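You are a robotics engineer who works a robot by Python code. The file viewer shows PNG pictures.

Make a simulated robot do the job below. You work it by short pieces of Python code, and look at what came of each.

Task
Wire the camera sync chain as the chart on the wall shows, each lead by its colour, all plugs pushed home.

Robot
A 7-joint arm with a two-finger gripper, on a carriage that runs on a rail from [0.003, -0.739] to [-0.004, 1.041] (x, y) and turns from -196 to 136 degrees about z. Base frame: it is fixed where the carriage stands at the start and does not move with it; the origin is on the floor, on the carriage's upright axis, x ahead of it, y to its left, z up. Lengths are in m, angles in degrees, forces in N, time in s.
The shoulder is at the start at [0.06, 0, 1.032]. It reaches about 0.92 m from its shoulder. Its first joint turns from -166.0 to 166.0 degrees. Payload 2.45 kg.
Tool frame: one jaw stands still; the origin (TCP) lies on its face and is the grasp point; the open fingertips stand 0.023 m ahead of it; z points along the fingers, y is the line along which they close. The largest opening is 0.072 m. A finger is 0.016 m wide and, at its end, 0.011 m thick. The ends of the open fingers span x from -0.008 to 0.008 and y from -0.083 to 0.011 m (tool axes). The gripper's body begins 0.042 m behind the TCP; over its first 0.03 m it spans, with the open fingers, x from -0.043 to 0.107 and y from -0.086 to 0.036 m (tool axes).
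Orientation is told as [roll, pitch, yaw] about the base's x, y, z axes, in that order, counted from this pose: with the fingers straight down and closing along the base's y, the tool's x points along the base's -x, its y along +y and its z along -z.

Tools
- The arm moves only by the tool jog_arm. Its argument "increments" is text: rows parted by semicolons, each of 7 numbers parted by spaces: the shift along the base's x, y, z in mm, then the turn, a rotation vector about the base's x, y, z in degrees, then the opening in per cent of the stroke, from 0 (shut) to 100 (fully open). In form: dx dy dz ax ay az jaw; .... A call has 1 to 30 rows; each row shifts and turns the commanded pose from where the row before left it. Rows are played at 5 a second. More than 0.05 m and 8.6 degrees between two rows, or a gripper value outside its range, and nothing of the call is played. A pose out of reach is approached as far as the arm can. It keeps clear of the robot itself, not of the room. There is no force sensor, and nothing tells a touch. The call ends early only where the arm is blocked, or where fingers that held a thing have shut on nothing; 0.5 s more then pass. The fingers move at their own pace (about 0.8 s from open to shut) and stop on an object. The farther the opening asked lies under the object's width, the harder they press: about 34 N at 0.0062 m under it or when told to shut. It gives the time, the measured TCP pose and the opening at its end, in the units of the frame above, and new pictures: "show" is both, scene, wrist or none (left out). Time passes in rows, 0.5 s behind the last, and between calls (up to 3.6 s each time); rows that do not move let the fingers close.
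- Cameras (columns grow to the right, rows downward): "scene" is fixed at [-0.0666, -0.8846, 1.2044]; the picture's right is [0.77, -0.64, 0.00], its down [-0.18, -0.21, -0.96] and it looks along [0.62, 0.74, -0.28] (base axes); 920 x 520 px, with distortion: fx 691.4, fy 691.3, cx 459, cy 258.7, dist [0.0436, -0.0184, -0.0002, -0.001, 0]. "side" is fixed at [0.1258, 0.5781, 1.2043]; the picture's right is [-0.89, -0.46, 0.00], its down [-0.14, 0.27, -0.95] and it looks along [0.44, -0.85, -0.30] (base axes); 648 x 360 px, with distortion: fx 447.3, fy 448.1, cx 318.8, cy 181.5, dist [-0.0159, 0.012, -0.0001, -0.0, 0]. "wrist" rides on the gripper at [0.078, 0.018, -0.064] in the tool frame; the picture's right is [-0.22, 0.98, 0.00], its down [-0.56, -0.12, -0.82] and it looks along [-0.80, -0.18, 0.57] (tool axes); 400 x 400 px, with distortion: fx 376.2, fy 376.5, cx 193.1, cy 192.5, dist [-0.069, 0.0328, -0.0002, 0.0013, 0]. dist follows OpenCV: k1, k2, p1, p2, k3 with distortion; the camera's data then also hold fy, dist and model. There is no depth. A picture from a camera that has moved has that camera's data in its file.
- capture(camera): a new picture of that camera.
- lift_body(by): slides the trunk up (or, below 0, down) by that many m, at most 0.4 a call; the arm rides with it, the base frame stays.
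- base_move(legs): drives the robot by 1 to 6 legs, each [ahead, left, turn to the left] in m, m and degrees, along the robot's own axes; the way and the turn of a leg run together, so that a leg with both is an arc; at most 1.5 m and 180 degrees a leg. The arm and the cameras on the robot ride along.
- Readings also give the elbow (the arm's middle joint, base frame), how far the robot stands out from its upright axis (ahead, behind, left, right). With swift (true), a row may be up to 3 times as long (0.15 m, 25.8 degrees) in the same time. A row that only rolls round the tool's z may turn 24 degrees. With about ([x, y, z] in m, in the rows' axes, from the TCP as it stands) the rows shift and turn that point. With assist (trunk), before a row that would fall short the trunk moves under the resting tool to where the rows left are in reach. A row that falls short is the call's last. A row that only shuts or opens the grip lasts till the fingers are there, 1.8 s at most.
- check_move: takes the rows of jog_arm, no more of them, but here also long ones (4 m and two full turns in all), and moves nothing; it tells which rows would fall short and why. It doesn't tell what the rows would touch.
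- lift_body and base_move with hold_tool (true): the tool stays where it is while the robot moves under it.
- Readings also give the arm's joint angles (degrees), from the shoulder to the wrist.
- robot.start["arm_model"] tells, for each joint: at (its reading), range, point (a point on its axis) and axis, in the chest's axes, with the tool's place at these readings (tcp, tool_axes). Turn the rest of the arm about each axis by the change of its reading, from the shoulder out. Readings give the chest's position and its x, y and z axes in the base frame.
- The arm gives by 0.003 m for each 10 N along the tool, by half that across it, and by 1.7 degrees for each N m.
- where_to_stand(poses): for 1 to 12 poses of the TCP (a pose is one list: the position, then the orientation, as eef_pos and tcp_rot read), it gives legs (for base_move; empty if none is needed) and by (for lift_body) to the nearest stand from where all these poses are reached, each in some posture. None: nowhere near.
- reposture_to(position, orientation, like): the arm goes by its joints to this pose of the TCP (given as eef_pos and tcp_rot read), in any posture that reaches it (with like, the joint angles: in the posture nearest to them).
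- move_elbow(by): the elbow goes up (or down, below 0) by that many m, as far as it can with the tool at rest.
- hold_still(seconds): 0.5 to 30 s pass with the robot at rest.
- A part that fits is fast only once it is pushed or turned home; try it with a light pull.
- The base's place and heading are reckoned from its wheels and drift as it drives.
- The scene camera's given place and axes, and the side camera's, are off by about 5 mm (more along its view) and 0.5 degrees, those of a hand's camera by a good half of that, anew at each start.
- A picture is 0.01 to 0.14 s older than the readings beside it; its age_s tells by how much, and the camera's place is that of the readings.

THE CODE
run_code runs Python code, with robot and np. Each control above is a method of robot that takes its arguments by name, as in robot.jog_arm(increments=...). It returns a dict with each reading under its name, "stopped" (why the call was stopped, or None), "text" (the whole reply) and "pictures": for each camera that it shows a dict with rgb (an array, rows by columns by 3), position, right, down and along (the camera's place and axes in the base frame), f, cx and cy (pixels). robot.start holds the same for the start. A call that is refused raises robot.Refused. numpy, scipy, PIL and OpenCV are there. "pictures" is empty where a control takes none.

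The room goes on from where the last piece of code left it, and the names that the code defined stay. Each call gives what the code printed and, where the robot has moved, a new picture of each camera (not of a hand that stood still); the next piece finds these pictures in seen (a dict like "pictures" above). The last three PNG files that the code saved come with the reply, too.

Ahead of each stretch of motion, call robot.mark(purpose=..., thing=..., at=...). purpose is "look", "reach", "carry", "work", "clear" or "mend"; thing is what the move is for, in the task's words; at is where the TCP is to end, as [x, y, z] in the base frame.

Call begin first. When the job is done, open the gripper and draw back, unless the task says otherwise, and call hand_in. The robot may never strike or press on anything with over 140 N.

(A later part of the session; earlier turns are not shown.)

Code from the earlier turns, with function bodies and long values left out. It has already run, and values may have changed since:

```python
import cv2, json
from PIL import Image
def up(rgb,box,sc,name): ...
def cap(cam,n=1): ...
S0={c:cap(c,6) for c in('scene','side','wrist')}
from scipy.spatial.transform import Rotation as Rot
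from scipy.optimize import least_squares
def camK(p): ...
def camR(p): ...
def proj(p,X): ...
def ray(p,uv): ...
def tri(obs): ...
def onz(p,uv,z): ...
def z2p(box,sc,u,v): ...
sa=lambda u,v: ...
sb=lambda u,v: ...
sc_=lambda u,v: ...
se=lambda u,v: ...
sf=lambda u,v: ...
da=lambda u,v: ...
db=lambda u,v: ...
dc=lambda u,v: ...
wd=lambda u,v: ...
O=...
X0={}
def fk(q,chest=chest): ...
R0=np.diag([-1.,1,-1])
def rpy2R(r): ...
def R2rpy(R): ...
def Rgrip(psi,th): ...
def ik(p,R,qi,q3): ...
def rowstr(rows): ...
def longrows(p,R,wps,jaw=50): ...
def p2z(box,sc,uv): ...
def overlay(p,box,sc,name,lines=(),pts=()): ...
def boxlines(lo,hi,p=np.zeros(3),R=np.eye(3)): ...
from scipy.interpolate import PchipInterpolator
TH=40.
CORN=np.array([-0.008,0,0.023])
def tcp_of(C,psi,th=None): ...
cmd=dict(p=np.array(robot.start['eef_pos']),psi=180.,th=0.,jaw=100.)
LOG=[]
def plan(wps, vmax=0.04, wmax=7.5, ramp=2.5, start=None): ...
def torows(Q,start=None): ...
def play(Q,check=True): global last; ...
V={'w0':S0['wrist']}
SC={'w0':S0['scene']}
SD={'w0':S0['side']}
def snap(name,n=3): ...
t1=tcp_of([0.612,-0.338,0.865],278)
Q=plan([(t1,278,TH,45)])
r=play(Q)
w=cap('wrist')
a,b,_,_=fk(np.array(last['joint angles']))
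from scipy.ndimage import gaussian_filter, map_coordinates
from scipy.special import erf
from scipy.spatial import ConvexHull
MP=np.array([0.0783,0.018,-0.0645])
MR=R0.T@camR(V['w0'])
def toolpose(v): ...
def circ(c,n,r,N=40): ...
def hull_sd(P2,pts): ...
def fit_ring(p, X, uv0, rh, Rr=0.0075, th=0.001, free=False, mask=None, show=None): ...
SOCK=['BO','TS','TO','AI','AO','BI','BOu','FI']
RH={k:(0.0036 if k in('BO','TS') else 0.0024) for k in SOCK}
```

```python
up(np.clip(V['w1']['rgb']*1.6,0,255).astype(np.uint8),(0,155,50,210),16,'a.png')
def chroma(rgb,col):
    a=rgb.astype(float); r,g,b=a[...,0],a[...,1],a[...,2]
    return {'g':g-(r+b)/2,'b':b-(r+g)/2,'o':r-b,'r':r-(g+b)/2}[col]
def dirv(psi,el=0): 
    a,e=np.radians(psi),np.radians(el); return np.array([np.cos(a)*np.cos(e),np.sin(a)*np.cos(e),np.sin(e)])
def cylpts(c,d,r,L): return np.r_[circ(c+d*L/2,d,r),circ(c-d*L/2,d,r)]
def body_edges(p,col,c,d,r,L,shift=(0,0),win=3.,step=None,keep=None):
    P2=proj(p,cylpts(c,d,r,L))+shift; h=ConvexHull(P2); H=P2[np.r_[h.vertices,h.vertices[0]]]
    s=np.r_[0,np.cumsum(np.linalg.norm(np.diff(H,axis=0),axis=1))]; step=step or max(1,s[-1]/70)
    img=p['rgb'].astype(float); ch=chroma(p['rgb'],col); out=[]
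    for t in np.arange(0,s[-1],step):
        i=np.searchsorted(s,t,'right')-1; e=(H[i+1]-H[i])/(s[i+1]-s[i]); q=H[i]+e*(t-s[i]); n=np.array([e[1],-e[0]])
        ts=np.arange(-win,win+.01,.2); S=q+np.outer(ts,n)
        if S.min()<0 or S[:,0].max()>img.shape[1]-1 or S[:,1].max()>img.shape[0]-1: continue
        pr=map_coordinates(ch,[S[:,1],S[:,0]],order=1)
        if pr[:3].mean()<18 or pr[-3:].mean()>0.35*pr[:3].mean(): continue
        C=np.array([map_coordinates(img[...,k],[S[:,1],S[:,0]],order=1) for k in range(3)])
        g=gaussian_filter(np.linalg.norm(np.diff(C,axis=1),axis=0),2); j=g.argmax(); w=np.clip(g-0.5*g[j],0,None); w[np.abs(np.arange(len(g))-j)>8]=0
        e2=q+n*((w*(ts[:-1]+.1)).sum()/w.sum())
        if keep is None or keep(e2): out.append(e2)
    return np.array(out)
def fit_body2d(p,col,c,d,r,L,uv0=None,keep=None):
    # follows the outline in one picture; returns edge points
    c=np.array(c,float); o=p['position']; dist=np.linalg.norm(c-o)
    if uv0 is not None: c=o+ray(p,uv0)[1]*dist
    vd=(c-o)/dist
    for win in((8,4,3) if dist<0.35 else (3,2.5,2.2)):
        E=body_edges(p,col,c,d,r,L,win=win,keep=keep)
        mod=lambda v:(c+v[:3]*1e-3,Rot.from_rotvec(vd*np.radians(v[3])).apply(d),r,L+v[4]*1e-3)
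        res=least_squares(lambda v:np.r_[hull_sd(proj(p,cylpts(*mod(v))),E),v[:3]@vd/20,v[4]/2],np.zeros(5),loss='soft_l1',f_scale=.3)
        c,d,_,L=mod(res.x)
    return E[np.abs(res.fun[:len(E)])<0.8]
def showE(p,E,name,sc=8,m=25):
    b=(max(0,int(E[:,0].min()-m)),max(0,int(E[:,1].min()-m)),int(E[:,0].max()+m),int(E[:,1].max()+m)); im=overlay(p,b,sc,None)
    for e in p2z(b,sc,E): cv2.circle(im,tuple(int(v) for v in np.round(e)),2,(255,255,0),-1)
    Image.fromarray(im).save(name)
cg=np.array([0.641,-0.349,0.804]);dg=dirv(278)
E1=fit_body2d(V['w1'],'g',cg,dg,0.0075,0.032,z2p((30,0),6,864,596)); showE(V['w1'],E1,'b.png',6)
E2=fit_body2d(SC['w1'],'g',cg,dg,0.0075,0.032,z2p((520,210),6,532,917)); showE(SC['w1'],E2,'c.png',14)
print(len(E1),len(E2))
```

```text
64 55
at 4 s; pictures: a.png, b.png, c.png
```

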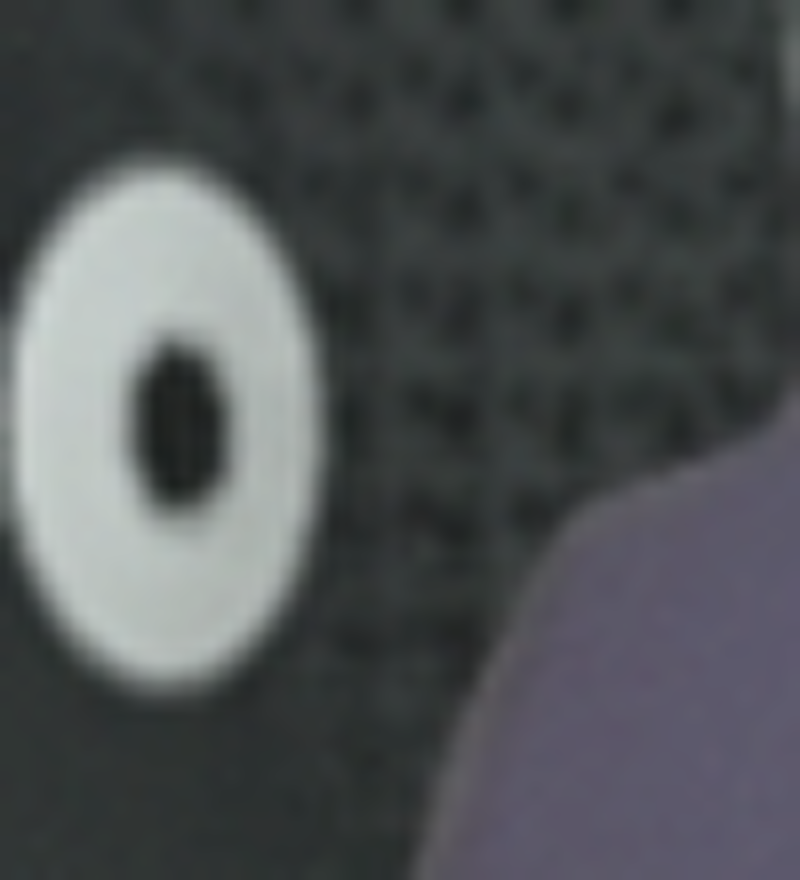

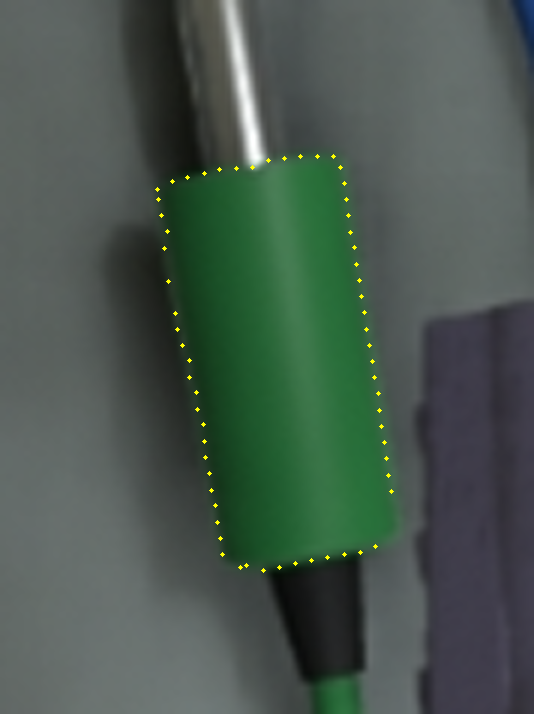

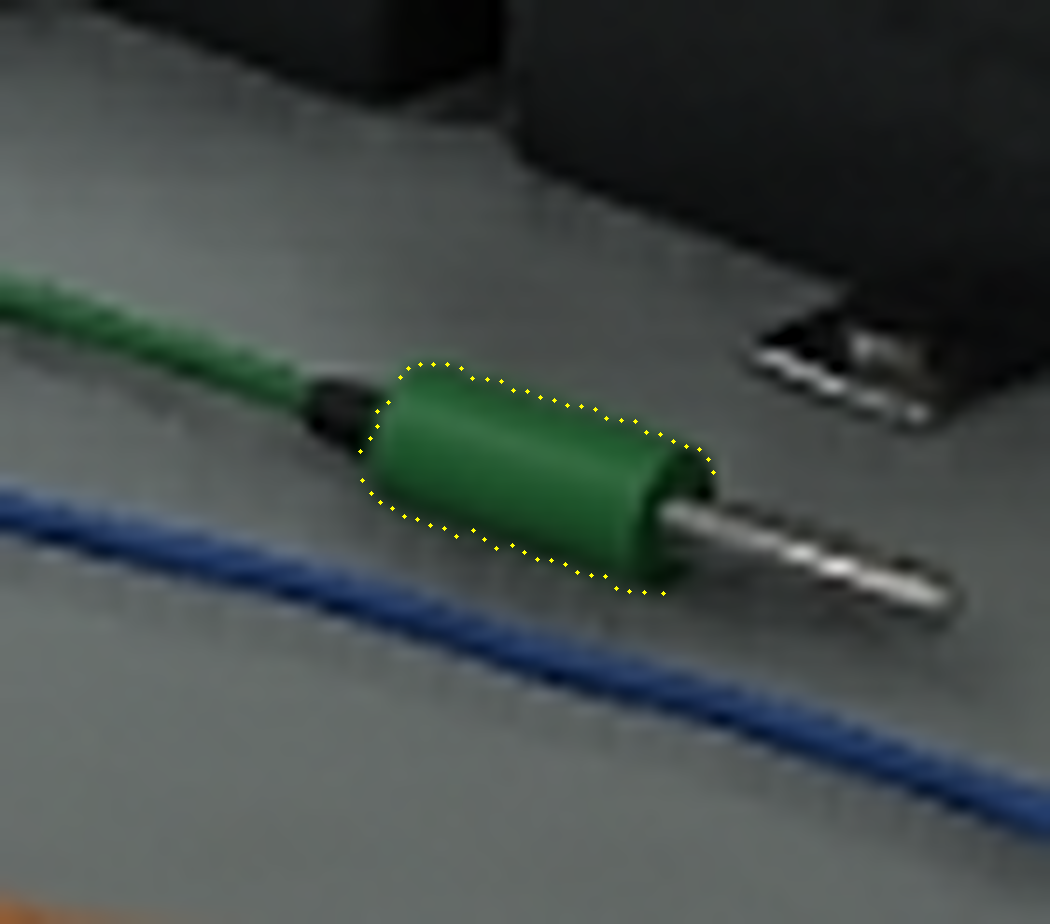

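```python
PL=['gL','gR','bL','bR','oL','oR','rL','rR']
DIM={'g':[0.0075,0.032],'s':[0.0063,0.030]}
ty=lambda k:'g' if k[0]=='g' else 's'
PG={}
for k in PL:
    d=X0[k+'_tip']-X0[k+'_boot']; psi=np.degrees(np.arctan2(d[1],d[0])); PG[k]=np.r_[X0[k+'_boot']+dirv(psi)*0.025,psi]
def unj(c,k):
    a=[O[k+s][c]-proj(S0[c],X0[k+s])[0] for s in('_tip','_boot') if c in O[k+s]]; return np.mean(a,0)
EDG=[]  # (view, plug, edge points, sigma)
for k in PL:
    for c in('scene','side','wrist'):
        if c=='wrist' and k not in('bR','oR'): continue
        E=fit_body2d(S0[c],k[0],PG[k][:3],dirv(PG[k][3]),*DIM[ty(k)],proj(S0[c],PG[k][:3])[0]+unj(c,k))
        EDG.append(('w0' if c=='wrist' else c,k,E,1.2))
EDG.append(('w1','gR',E1,1.2))
PTS=[] # (view, socket, uv, sigma)
for k in SOCK:
    for c,uv in O[k].items():
        x,e=fit_ring(S0[c],X0[k],uv,RH[k],0.007,0.0003); PTS.append(('w0' if c=='wrist' else c,k,x[:2],0.2))
PTS.append(('w1','BI',fit_ring(V['w1'],X0['BI'],z2p((0,0),3,34,545),0.0024,0.007,0.0003)[0][:2],0.3))
# tool points: (camera, pose view, tool point, uv, sigma)
wc=lambda u,v:z2p((30,0),6,u,v); s1=lambda u,v:z2p((520,210),6,u,v)
TP=[('wrist','w1',[.008,0,.023],wc(1005,552),1.5),('wrist','w1',[.008,-.0317,.023],wc(378,668),1.5),('wrist','w1',[-.008,-.0317,.023],wc(490,860),1.5),
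 ('wrist','w0',[-.008,-.072,.023],z2p((0,0),3,27,484),1.5),
 ('scene','w0',[-.008,0,.023],sf(931,809),.5),('scene','w0',[.008,0,.023],sf(838,816),.8),('scene','w0',[.008,-.072,.023],sf(1134,861),.8),
 ('side','w0',[-.008,0.002,.023],z2p((440,0),10,290,755),.6),('side','w0',[.008,0.002,.023],z2p((440,0),10,376,757),.6),('side','w0',[.008,-0.074,.023],z2p((440,0),10,440,730),.6),
 ('scene','w1',[.008,0,.023],s1(499,660),.5),('scene','w1',[-.008,-.0317,.023],s1(533,650),.5),('scene','w1',[-.008,.008,.023],s1(428,700),.8)]
def pert(p,v):
    q=dict(p); R=Rot.from_rotvec(np.radians(v[3:])).as_matrix()@camR(p); q['position']=p['position']+v[:3]*1e-3; q['right'],q['down'],q['along']=R.T; return q
def wcam(p,tp,tR,m):
    q=dict(p); R=tR@Rot.from_rotvec(np.radians(m[3:])).as_matrix()@MR; q['position']=tp+tR@(MP+m[:3]*1e-3); q['right'],q['down'],q['along']=R.T; return q
PAR={'scene':np.zeros(6),'side':np.zeros(6),'mount':np.zeros(6),'tab':np.array([796.5]),'dim':np.array([7.5,32,6.3,30]),'line':np.array([712.3,0,836.]),'fat':np.zeros(3)}
for k in SOCK: PAR[k]=X0[k]*1000
for k in PL: PAR[k]=np.r_[PG[k][:2]*1000,PG[k][3]]
def vpose(n,P=None):
    P=P or PAR; tp,tR=toolpose(V[n]); v=P.get('v'+n,np.zeros(6)); return tp+v[:3]*1e-3,Rot.from_rotvec(np.radians(v[3:])).as_matrix()@tR
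def getcam(n,P=None):
    P=P or PAR
    return pert(S0[n],P[n]) if n in('scene','side') else wcam(V[n],*vpose(n,P),P['mount'])
def plugmodel(k,P=None):
    P=P or PAR; r,L=(P['dim'][:2] if k[0]=='g' else P['dim'][2:])*1e-3
    return np.r_[P[k][:2]*1e-3,P['tab'][0]*1e-3+r],dirv(P[k][2]),r,L
def BA(verbose=True):
    views=sorted({e[0] for e in EDG+PTS}|{t[1] for t in TP})
    for n in views:
        if n not in('scene','side'): PAR.setdefault('v'+n,np.zeros(6))
    dep=lambda n:[n] if n in('scene','side') else ['v'+n,'mount']
    B=[]
    for c in('scene','side'): B.append((c,[c],lambda P,c=c:P[c]/np.r_[[6]*3,[.5]*3]))
    B.append(('mount',['mount'],lambda P:P['mount']/np.r_[[3]*3,[.3]*3])); B.append(('fat',['fat'],lambda P:P['fat']/.2))
    for n in views:
        if 'v'+n in PAR: B.append(('v'+n,['v'+n],lambda P,n=n:P['v'+n]/np.r_[[.4]*3,[.08]*3]))
    for k in SOCK: B.append(('ln'+k,[k,'line'],lambda P,k=k:np.r_[P[k][0]-P['line'][0]-P['line'][1]*(P[k][1]+200)/1000,P[k][2]-P['line'][2]]/.15))
    for n,k,uv,s in PTS: B.append((n+k,dep(n)+[k],lambda P,n=n,k=k,uv=uv,s=s:(proj(getcam(n,P),P[k]*1e-3)[0]-uv)/s))
    for n,k,E,s in EDG: B.append((n+k,dep(n)+[k,'tab','dim','fat'],lambda P,n=n,k=k,E=E,s=s:(hull_sd(proj(getcam(n,P),cylpts(*plugmodel(k,P))),E)-P['fat'][{'scene':0,'side':1}.get(n,2)])/s))
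    def ft(P,c,n,x,uv,s):
        tp,tR=vpose(n,P); return (proj(getcam(n if c=='wrist' else c,P),tp+tR@np.array(x))[0]-uv)/s
    for t in TP: B.append(('T'+t[0]+t[1],dep(t[1])+([t[0]] if t[0]!='wrist' else []),lambda P,t=t:ft(P,*t)))
    keys=list(PAR); off=dict(zip(keys,np.r_[0,np.cumsum([len(PAR[k]) for k in keys])])); N=sum(len(v) for v in PAR.values())
    for it in range(6):
        H=np.eye(N)*1e-6;g=np.zeros(N);res=[]
        for name,ds,f in B:
            r=f(PAR); J=[];ix=[]
            for k in ds:
                for i in range(len(PAR[k])):
                    Q=dict(PAR);Q[k]=PAR[k].astype(float).copy();Q[k][i]+=1e-3; J.append((f(Q)-r)/1e-3); ix.append(off[k]+i)
            J=np.array(J).T; w=1/np.sqrt(1+(r/2.5)**2); H[np.ix_(ix,ix)]+=J.T@(J*w[:,None]); g[ix]+=J.T@(r*w); res.append((name,r))
        dx=-np.linalg.solve(H,g)
        for k in keys: PAR[k]=PAR[k]+dx[off[k]:off[k]+len(PAR[k])]
        if np.abs(dx).max()<0.03: break
    sd=np.sqrt(np.diag(np.linalg.inv(H)))
    for k in keys:
        if verbose is True or k in verbose: print(k,np.round(PAR[k],2),'+-',np.round(sd[off[k]:off[k]+len(PAR[k])],2))
    print('large',[(n,np.round(r,1)) for n,r in res if len(r)<=6 and np.abs(r).max()>1.8])
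import time;t=time.time();BA();print(time.time()-t)
```

```text
scene [-5.64 -1.23  0.8   0.34  0.31  0.34] +- [1.24 1.96 0.99 0.05 0.07 0.12]
side [-1.18 -1.93  2.   -0.13  0.06 -0.05] +- [3.03 2.69 1.52 0.07 0.09 0.18]
mount [ 0.58 -2.24  0.1  -0.23  0.17 -0.06] +- [0.53 0.51 0.64 0.12 0.1  0.12]
tab [800.66] +- [0.7]
dim [ 7.26 29.93  5.81 28.12] +- [0.11 0.29 0.15 0.45]
line [701.95  -3.46 840.23] +- [0.78 2.9  0.74]
fat [ 0.   -0.04 -0.15] +- [0.11 0.09 0.13]
BO [701.03  62.4  840.23] +- [1.3  1.18 0.75]
TS [701.35 -27.54 840.24] +- [1.09 1.04 0.75]
TO [701.6  -97.64 840.25] +- [0.95 0.92 0.75]
AI [ 701.91 -177.5   840.26] +- [0.82 0.75 0.75]
AO [ 702.11 -237.48  840.24] +- [0.74 0.68 0.75]
BI [ 702.31 -312.5   840.2 ] +- [0.69 0.55 0.75]
BOu [ 702.57 -372.52  840.25] +- [0.73 0.63 0.75]
FI [ 702.82 -457.27  840.17] +- [0.81 0.59 0.74]
gL [581.65  38.11  97.06] +- [1.25 1.4  2.43]
gR [ 632.45 -344.54  -82.45] +- [0.53 0.46 0.6 ]
bL [528.69 -34.83 102.32] +- [1.07 1.3  2.33]
bR [ 626.91 -490.87  -77.69] +- [0.82 0.64 2.06]
oL [470.02  -1.24 100.18] +- [1.13 1.45 2.13]
oR [ 554.19 -459.53  -79.97] +- [0.66 0.58 1.8 ]
rL [376.33  53.99  91.36] +- [1.26 1.69 1.71]
rR [ 389.62 -413.18  -87.7 ] +- [0.51 0.83 1.61]
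vw0 [ 0.04  0.02 -0.16  0.03  0.01  0.01] +- [0.39 0.39 0.38 0.08 0.08 0.08]
vw1 [-0.02 -0.01  0.15  0.   -0.02 -0.01] +- [0.39 0.39 0.38 0.08 0.08 0.08]
large [('Twristw1', array([-2.8, -0. ]))]
0.8724942207336426
at 4 s; pictures: none, as the robot has not moved
```

```python
TP[0]=('wrist','w1',[.008,0.0006,.023],wc(1005,552),1.5)
TP[1]=('wrist','w1',[.008,-.0323,.023],wc(378,668),1.5)
TP[2]=('wrist','w1',[-.008,-.0323,.023],wc(490,860),1.5)
TP[3]=('wrist','w0',[-.008,-.0726,.023],z2p((0,0),3,27,484),1.5)
BA(['mount','tab','dim','line','gR'])
body=lambda n:boxlines([-.021,-.075,-.074],[.021,.027,-.042],*vpose(n))
overlay(getcam('scene'),(300,0,475,100),8,'a.png',body('w0'))
overlay(dict(getcam('scene'),rgb=SC['w1']['rgb']),(520,220,640,310),10,'b.png',body('w1'))
overlay(dict(getcam('side'),rgb=SD['w1']['rgb']),(255,120,355,200),10,'c.png',body('w1'))
print(tri([(getcam('scene'),sa(724,226)),(getcam('side'),db(337,390)),(getcam('w0'),wd(1215,576))]))
```

```text
mount [ 0.93 -2.37 -0.26 -0.24  0.16 -0.08] +- [0.52 0.48 0.62 0.12 0.1  0.12]
tab [800.54] +- [0.7]
dim [ 7.28 30.01  5.81 28.16] +- [0.11 0.29 0.15 0.45]
line [702.34  -3.47 840.16] +- [0.78 2.91 0.74]
gR [ 632.64 -344.55  -82.44] +- [0.52 0.46 0.6 ]
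large [('Tscenew1', array([-1.9,  0.3]))]
(array([ 0.6995, -0.171 ,  0.9065]), [array([-0.2,  0.1]), array([-0.,  0.]), array([-0.1,  0.2])])
at 4 s; pictures: a.png, b.png, c.png
```

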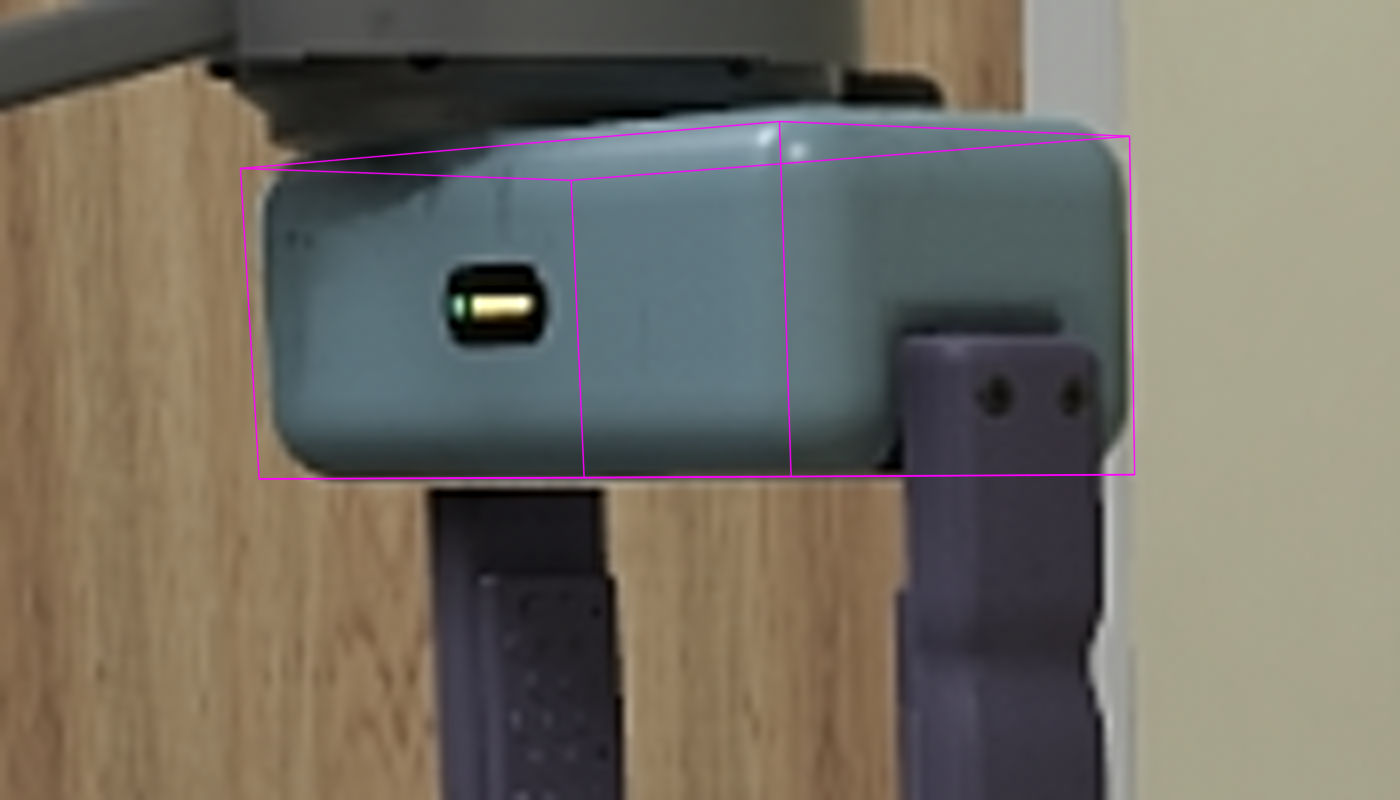

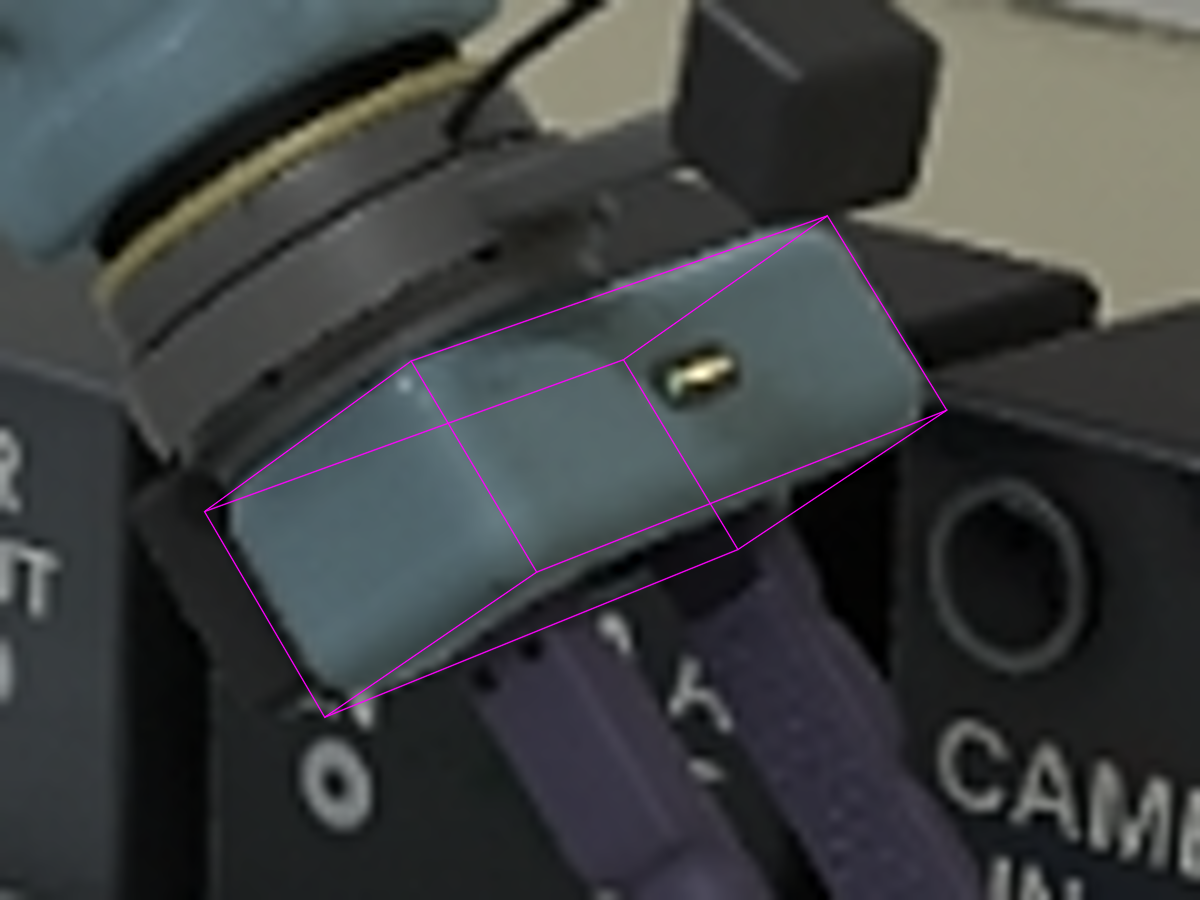

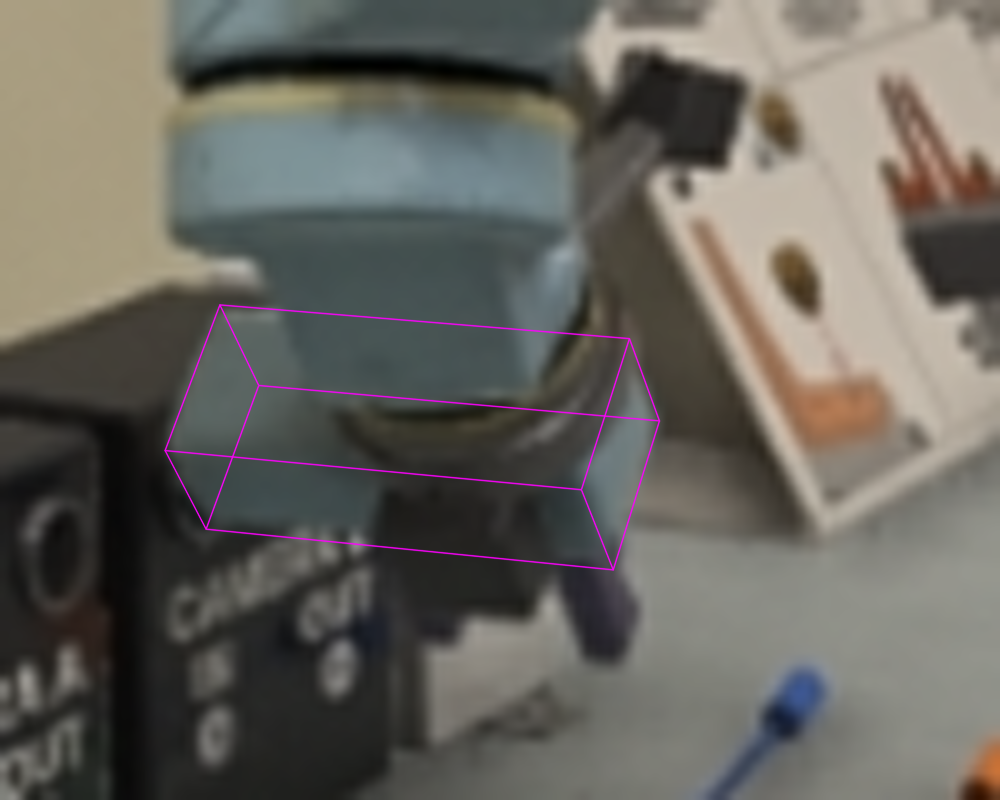

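```python
def offs(n):
    tp,tR=toolpose(V[n]); c=V[n]['cmd']; return tp-c['p'],Rot.from_matrix(tR@Rgrip(c['psi'],c['th']).T).as_rotvec(degrees=True)
print(offs('w1'))
def grasp_tcp(c,d,r,L,gap,h0,tab=None):
    psi=np.degrees(np.arctan2(d[1],d[0])); R=Rgrip(psi,TH)
    C=c+d*(L/2-0.0175)+R[:,1]*(r+gap); C[2]=(tab or PAR['tab'][0]*1e-3)+h0
    return tcp_of(C,psi),psi+360
def bodyx(q):
    R=Rgrip(q[3],q[4]); P=np.concatenate(boxlines([-.022,-.078,-.076],[.022,.027,-.042],q[:3],R)); return P[P[:,0].argmax()]
tg,psi=grasp_tcp(*plugmodel('gR'),0.0035,0.0018)
off=offs('w1')[0]
Q=plan([(tg-off+[-0.002,0.001,0.02],psi,TH,38),(tg-off,psi,TH,38)],vmax=0.016,ramp=3)
for q in Q: print(q,bodyx(np.r_[q[:3]+off,q[3:]]))
robot.mark(purpose='reach',thing='green lead, right plug',at=[float(v) for v in tg])
play(Q); snap('w2'); print(offs('w2'))
up(V['w2']['rgb'],(0,0,400,400),3,'a.png'); up(SC['w2']['rgb'],(560,290,680,400),9,'b.png')
```

```text
(array([0.0001, 0.0021, 0.0007]), array([ 0.0098,  0.3213, -0.1124]))
[  0.6112  -0.3298   0.8857 277.9716  40.      44.5481] [ 0.6872 -0.3069  0.9327]
[  0.6124  -0.331    0.8794 277.8867  40.      43.1963] [ 0.6884 -0.3081  0.9265]
[  0.6144  -0.3328   0.869  277.7511  40.      41.0382] [ 0.6905 -0.3102  0.916 ]
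[  0.6166  -0.3347   0.8564 277.6172  40.      38.9078] [ 0.6927 -0.3123  0.9034]
[  0.6184  -0.336    0.8437 277.5602  40.      38.    ] [ 0.6946 -0.3136  0.8907]
[  0.6197  -0.3367   0.833  277.5602  40.      38.    ] [ 0.6958 -0.3143  0.88  ]
[  0.6202  -0.337    0.8265 277.5602  40.      38.    ] [ 0.6963 -0.3146  0.8736]
[  0.6203  -0.337    0.8244 277.5602  40.      38.    ] [ 0.6965 -0.3146  0.8714]
rows 8 t 5.9 stopped None pos [0.6211, -0.3358, 0.8254] err mm [0.8 1.2 1. ] deg [-0.01  0.08  0.18] open 0.0288 q [12.2, 60.4, -16.2, 85.3, -62.0, 30.9, -76.3] chest [-0.0003, -0.0004, 1.0309]
(array([0.0012, 0.0016, 0.0019]), array([-0.0192,  0.1634,  0.2944]))
at 6 s; pictures: scene, wrist, side, a.png, b.png
```

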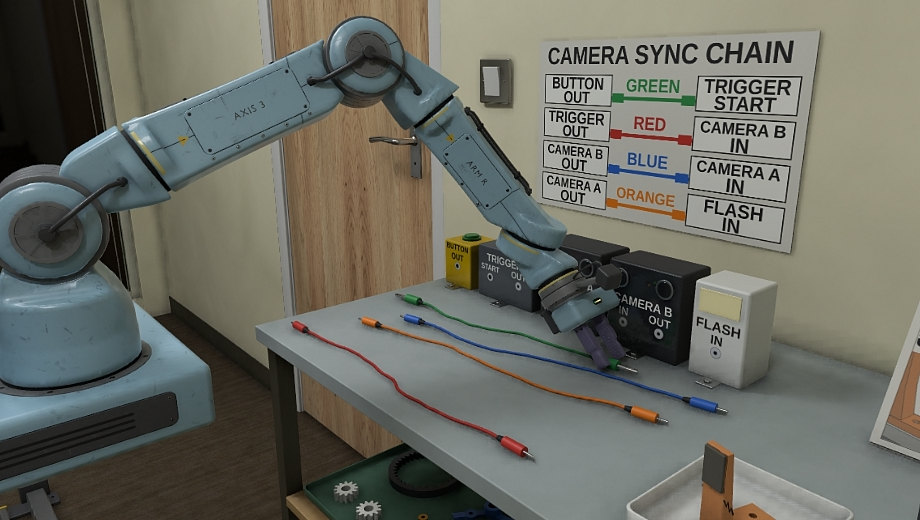

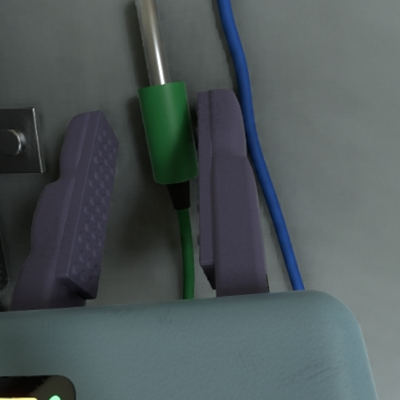

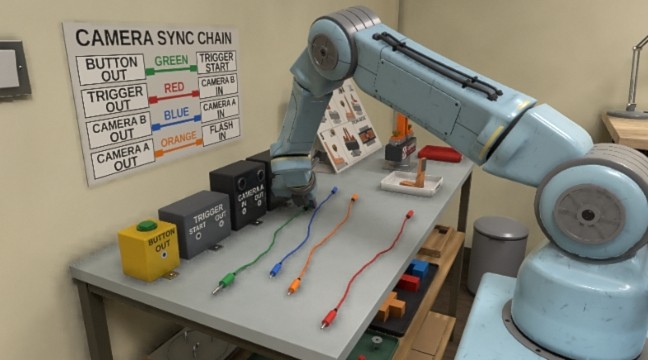

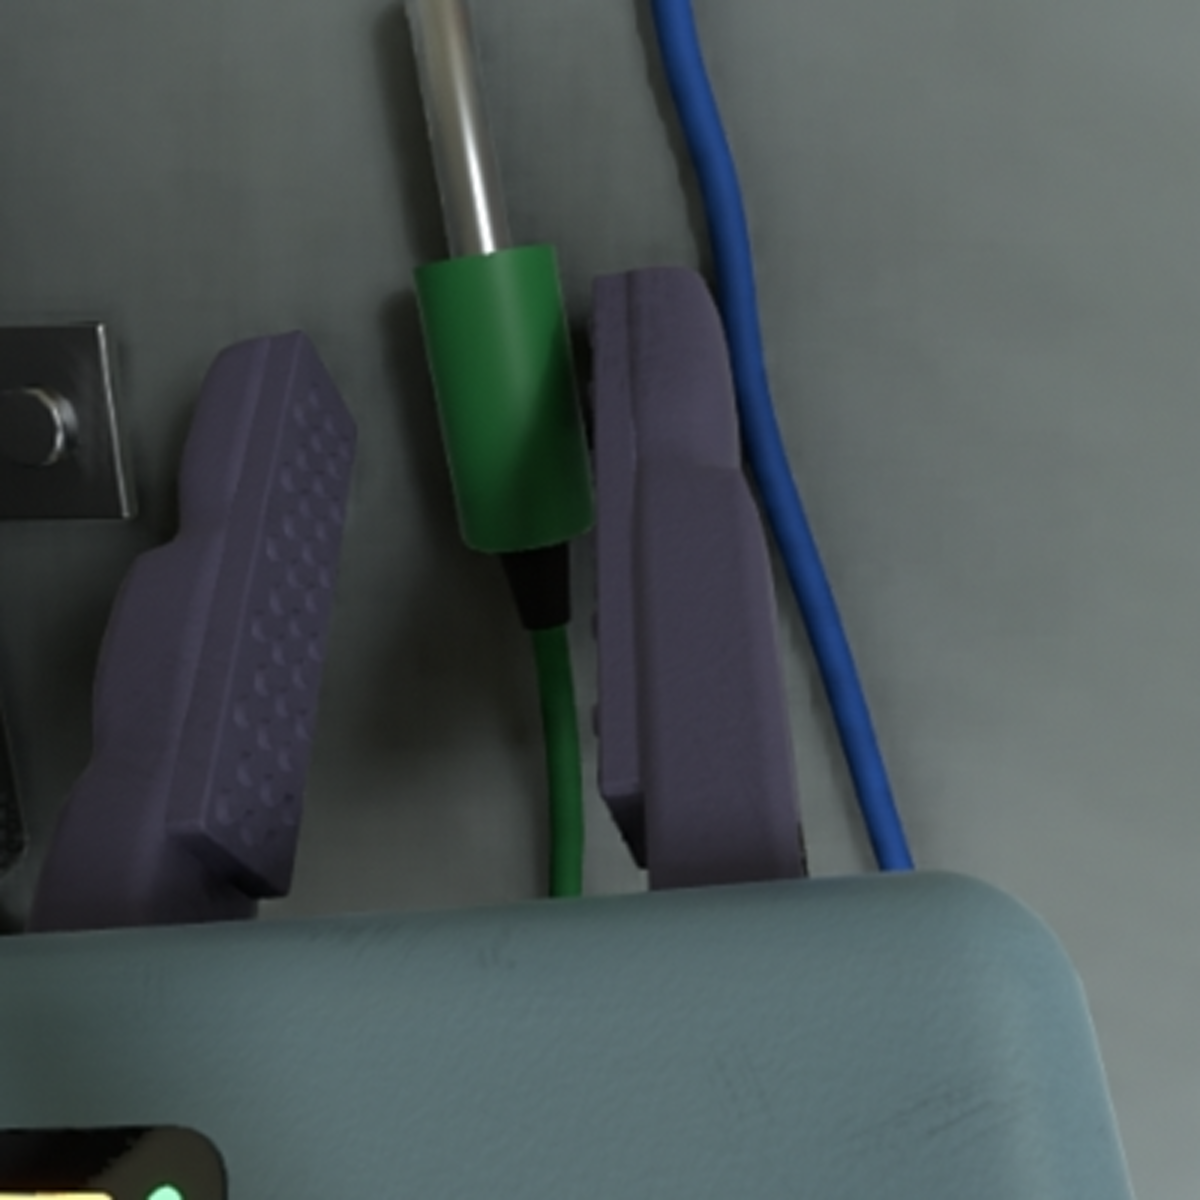

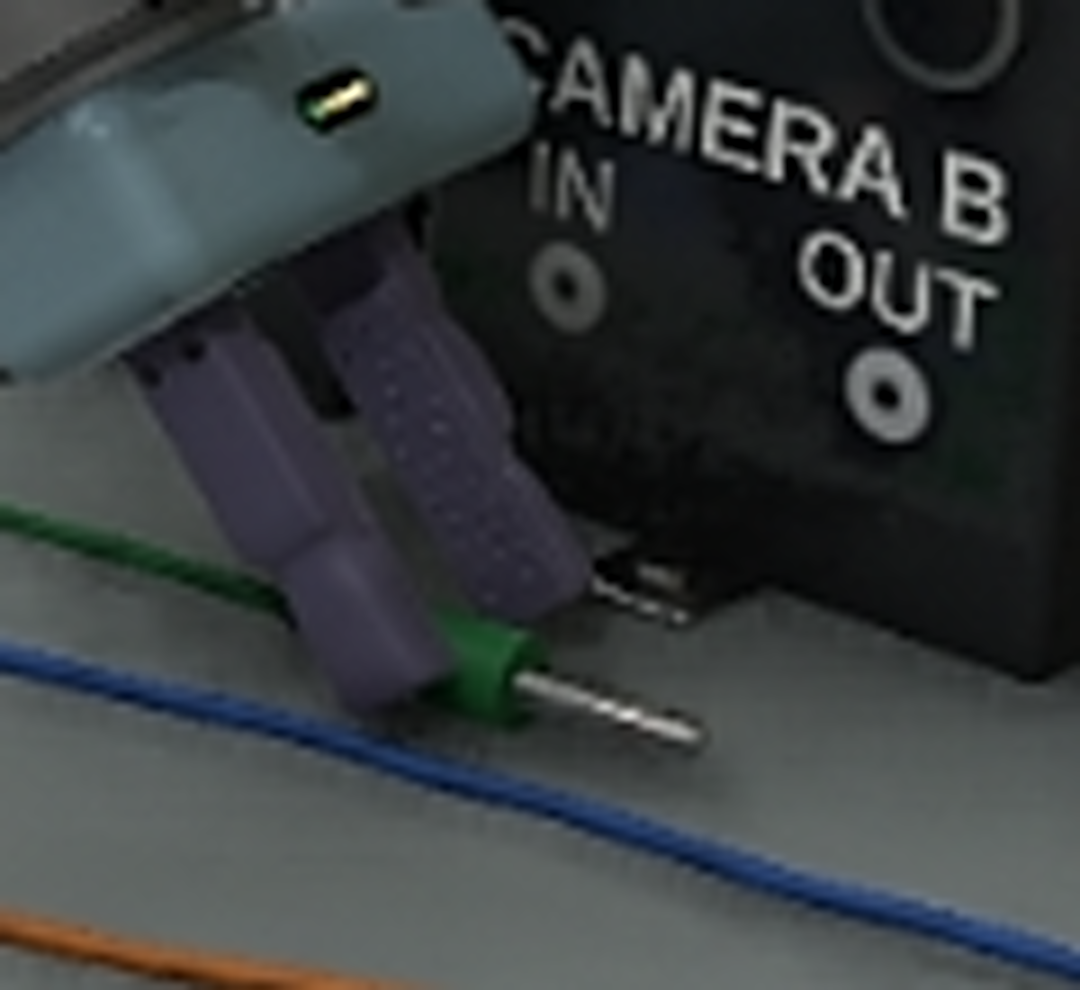

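```python
def addplug(n,k,**kw):
    c,d,r,L=plugmodel(k); E=fit_body2d(getcam(n),k[0],c,d,r,L,**kw); EDG.append((n,k,E,1.2)); return E
E=addplug('w2','gR',keep=lambda e:e[0]<194); print(len(E))
s2=lambda u,v:z2p((560,290),9,u,v)
TP+= [('scene','w2',[.008,0.0006,.023],s2(457,668),.5),('wrist','w2',[-.008,-.0294,.023],z2p((0,0),3,359,426),1.5),('wrist','w2',[.008,-.0294,.023],z2p((0,0),3,303,330),1.5)]
BA(['mount','tab','dim','line','gR','vw1','vw2'])
def rel(n,k):
    tp,tR=vpose(n); c,d,r,L=plugmodel(k); C=tp+tR@CORN
    print('corner above table %.2f, gap %.2f, behind front %.2f, yaw diff %.2f'%(C[2]*1000-PAR['tab'][0],((C-c)@tR[:,1]-r)*1000,((c+d*L/2-C)@d)*1000,np.degrees(np.arcsin(-d@tR[:,1]))))
rel('w2','gR')
```

```text
50
mount [ 0.98 -2.44  0.07 -0.23  0.08 -0.1 ] +- [0.5  0.43 0.57 0.11 0.1  0.12]
tab [800.9] +- [0.59]
dim [ 7.41 29.87  5.88 28.22] +- [0.09 0.24 0.14 0.45]
line [702.49  -3.97 840.75] +- [0.68 2.89 0.61]
gR [ 633.07 -344.07  -82.61] +- [0.4  0.35 0.42]
vw1 [ 0.39  0.35  0.39  0.02 -0.04 -0.01] +- [0.31 0.31 0.35 0.08 0.08 0.08]
vw2 [-0.46 -0.43 -0.27 -0.    0.01 -0.  ] +- [0.31 0.31 0.36 0.08 0.08 0.08]
large [('Tscenew0', array([-1.8, -0.4])), ('Tscenew1', array([-1.9,  0.4]))]
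corner above table 2.38, gap 3.40, behind front 16.07, yaw diff -0.47
at 6 s; pictures: none, as the robot has not moved
```

```python
def Qrow(dp=(0,0,0),dpsi=0,dth=0,jaw=None): return np.r_[cmd['p']+np.array(dp),cmd['psi']+dpsi,cmd['th']+dth,cmd['jaw'] if jaw is None else jaw]
dp=dirv(cmd['psi'])*0.0003+[0,0,-0.0014]
play([Qrow(dp),Qrow(dp,jaw=0)]); snap('w3'); print(offs('w3'))
up(V['w3']['rgb'],(0,0,400,400),3,'a.png'); up(SC['w3']['rgb'],(560,290,680,400),9,'b.png')
```

```text
rows 2 t 6.8 stopped None pos [0.6198, -0.3371, 0.8244] err mm [-0.6  0.2  1.4] deg [ 0.    0.   -0.06] open 0.0136 q [12.2, 60.7, -16.2, 85.1, -61.8, 31.2, -76.2] chest [-0.0003, -0.0004, 1.0309]
(array([0.0007, 0.0016, 0.0015]), array([ 0.0839,  0.209 , -0.1171]))
at 7 s; pictures: scene, wrist, side, a.png, b.png
```

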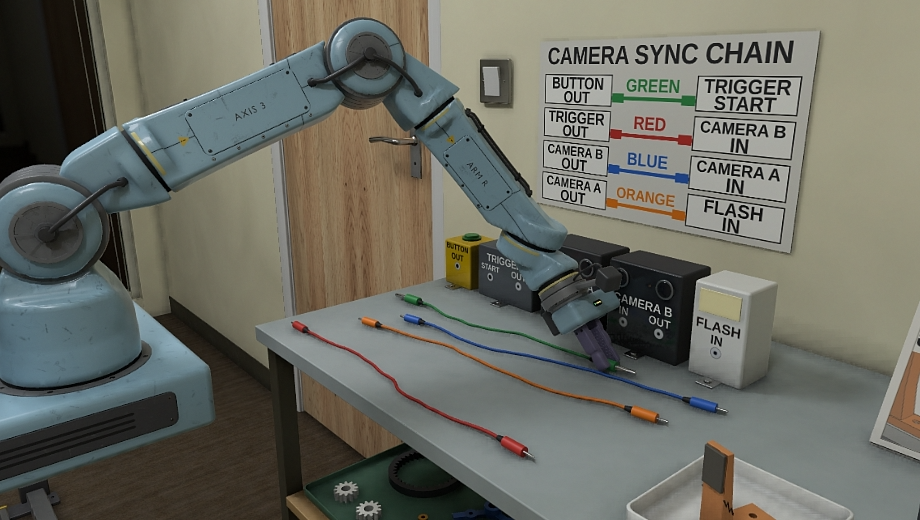

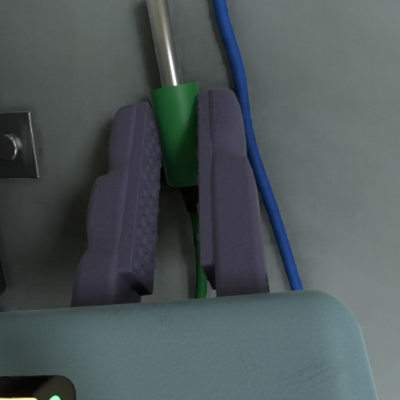

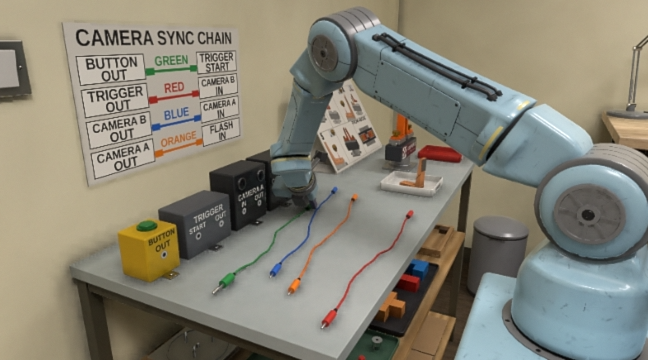

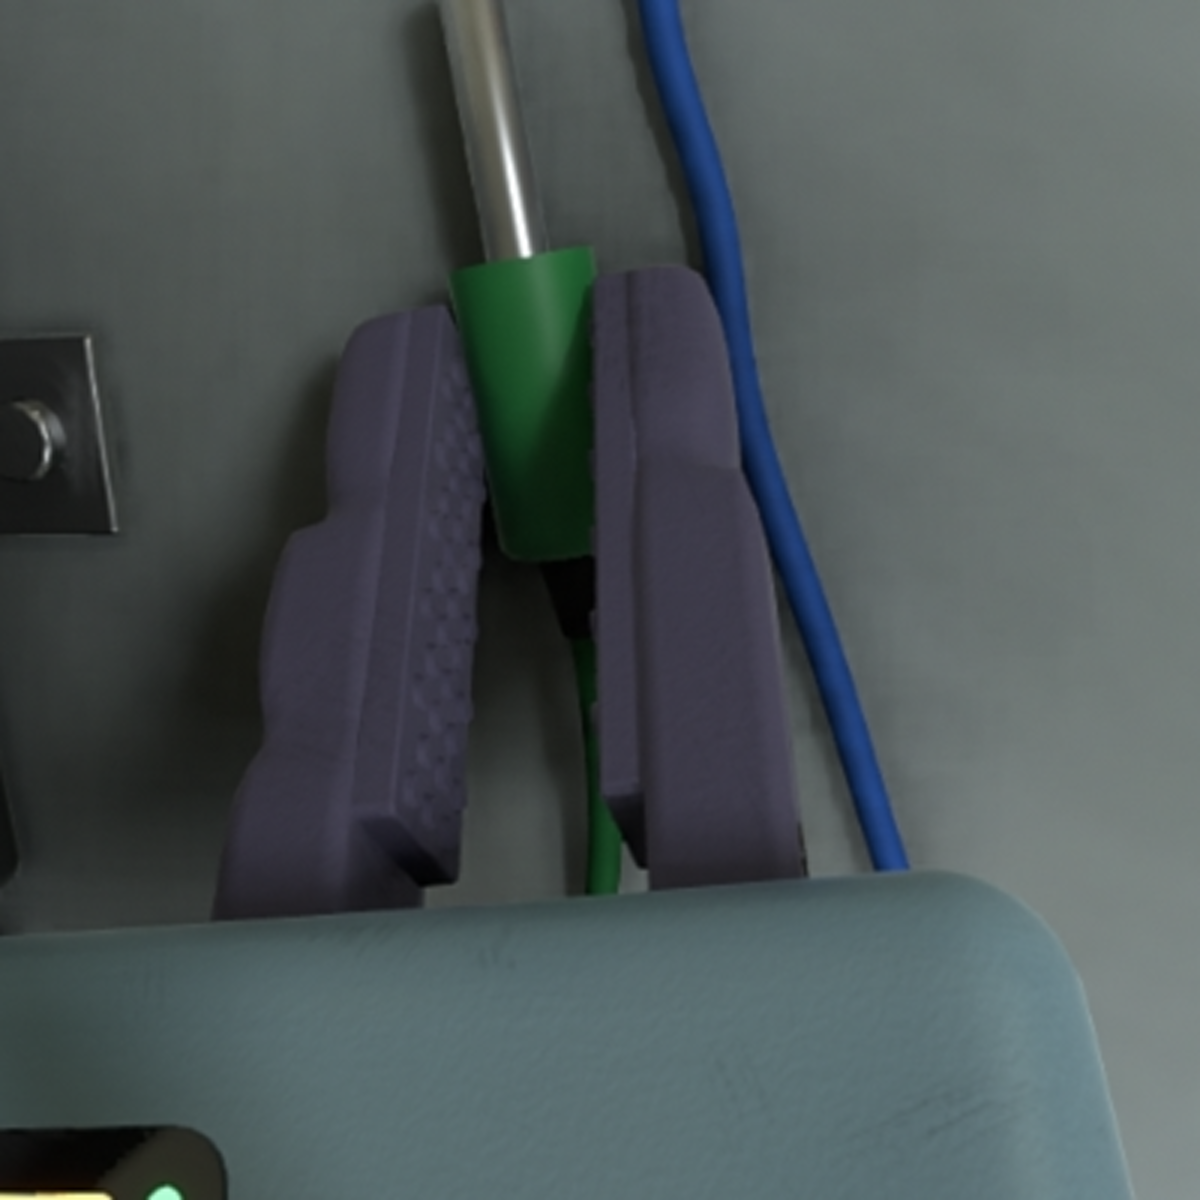

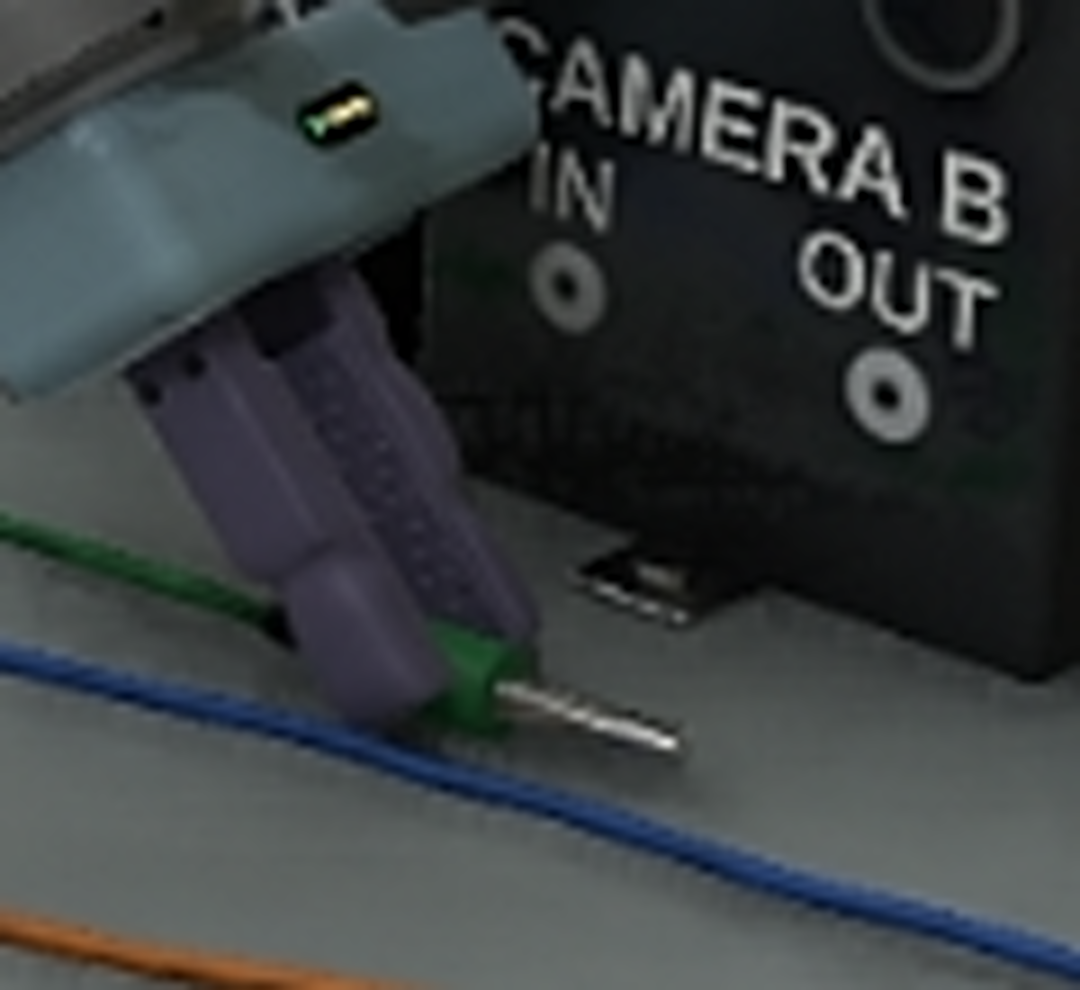

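```python
def fit_table_plug(n,k,init=None,keep=None,uv0=None):
    c,d,r,L=init or plugmodel(k); p=getcam(n); E=fit_body2d(p,k[0],c,d,r,L,keep=keep,uv0=uv0)
    f=lambda v:hull_sd(proj(p,cylpts(np.r_[v[:2]*1e-3,c[2]],dirv(v[2]),r,L)),E)-PAR['fat'][2]
    s=least_squares(f,np.r_[c[:2]*1e3,np.degrees(np.arctan2(d[1],d[0]))],loss='soft_l1',f_scale=.3)
    print('plug',k,np.round(s.x,2),'n',len(E),'rms %.2f mean %.2f'%(np.sqrt(np.mean(s.fun**2)),s.fun.mean()))
    return (np.r_[s.x[:2]*1e-3,c[2]],dirv(s.x[2]),r,L),E
c,d,r_,L=plugmodel('gR'); tip=onz(getcam('w1'),wc(767,8),c[2]); print('pin',(tip-c)@d-L/2)
PIN={'g':0.030,'s':0.014}
tp,tR=vpose('w3')
(c,d,r_,L),E3=fit_table_plug('w3','gR',(c+tR[:,1]*0.0038,d,r_,L),keep=lambda e:e[0]<194)
HAND=dict(k='gR',c=tR.T@(c-tp),d=tR.T@d,r=r_,L=L,pin=PIN['g']); print(HAND)
def tip_t(): return HAND['c']+HAND['d']*(HAND['L']/2+HAND['pin'])
def tcp_for_tip(X,psi=360,th=TH): return np.array(X)-Rgrip(psi,th)@tip_t()
OFF=np.array([0.0005,0.0015,0.001])
tg=tcp_for_tip(PAR['TS']*1e-3+[-0.007,0,0.042])-OFF
Q=plan([([0.600,-0.31,0.875],288,TH,0),([0.607,-0.14,0.905],337,TH,0),(tg,360,TH,0)],vmax=0.03,wmax=6.5,ramp=3)
for q in Q: print(q[:4],'body',bodyx(q),'tip',q[:3]+Rgrip(q[3],q[4])@tip_t())
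print(robot.check_move(increments=rowstr(torows(Q)))['text'])
```

```text
pin 0.029432186016257834
plug gR [ 628.69 -343.5   -82.44] n 20 rms 1.19 mean -0.26
{'k': 'gR', 'c': array([-0.0037, -0.0066,  0.018 ]), 'd': array([ 0.7673, -0.0021,  0.6413]), 'r': np.float64(0.007413051100184656), 'L': np.float64(0.029867491248697215), 'pin': 0.03}
[  0.6184  -0.3367   0.8274 277.9443] body [ 0.6943 -0.3159  0.8737] tip [ 0.6325 -0.389   0.8113]
[  0.6126  -0.3336   0.8403 279.4311] body [ 0.6879 -0.3108  0.8866] tip [ 0.628  -0.3855  0.8242]
[  0.6039  -0.3238   0.8606 283.0972] body [ 0.6776 -0.2963  0.9069] tip [ 0.6226 -0.3746  0.8445]
[  0.6     -0.3063   0.8771 289.2952] body [ 0.6703 -0.271   0.9234] tip [ 0.6241 -0.3548  0.861 ]
[  0.6003  -0.2869   0.8846 295.5905] body [ 0.6663 -0.244   0.9309] tip [ 0.6296 -0.3325  0.8685]
[  0.6009  -0.2663   0.89   301.8857] body [ 0.6617 -0.2165  0.9364] tip [ 0.6349 -0.3084  0.874 ]
[  0.6016  -0.2452   0.8944 308.181 ] body [ 0.6566 -0.189   0.9407] tip [ 0.64   -0.2833  0.8783]
[  0.6024  -0.2234   0.898  314.4763] body [ 0.6509 -0.1615  0.9443] tip [ 0.6448 -0.2571  0.8819]
[  0.6033  -0.2012   0.9009 320.7716] body [ 0.6448 -0.1343  0.9473] tip [ 0.6492 -0.23    0.8848]
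[  0.6045  -0.1783   0.9032 327.0669] body [ 0.6384 -0.1073  0.9495] tip [ 0.6532 -0.2019  0.8871]
[  0.6059  -0.1544   0.9047 333.3622] body [ 0.6318 -0.0802  0.951 ] tip [ 0.657  -0.1726  0.8886]
[  0.6082  -0.1291   0.905  339.6574] body [ 0.6258 -0.0524  0.9513] tip [ 0.6609 -0.1415  0.8889]
[  0.6141  -0.1023   0.9045 345.9526] body [ 0.6232 -0.0242  0.9508] tip [ 0.6678 -0.1089  0.8884]
[  0.6234  -0.0749   0.903  352.0382] body [0.6241 0.0037 0.9493] tip [ 0.6775 -0.0758  0.8869]
[  0.6327  -0.0527   0.9007 356.6367] body [0.6271 0.0258 0.947 ] tip [ 0.6867 -0.0492  0.8846]
[  0.6386  -0.0396   0.8986 359.1855] body [0.6295 0.0386 0.945 ] tip [ 0.6924 -0.0337  0.8826]
[  0.6406  -0.0352   0.8978 360.    ] body [0.6304 0.0428 0.9442] tip [ 0.6943 -0.0286  0.8818]
every row is in reach
at 7 s; pictures: scene, wrist, side
```

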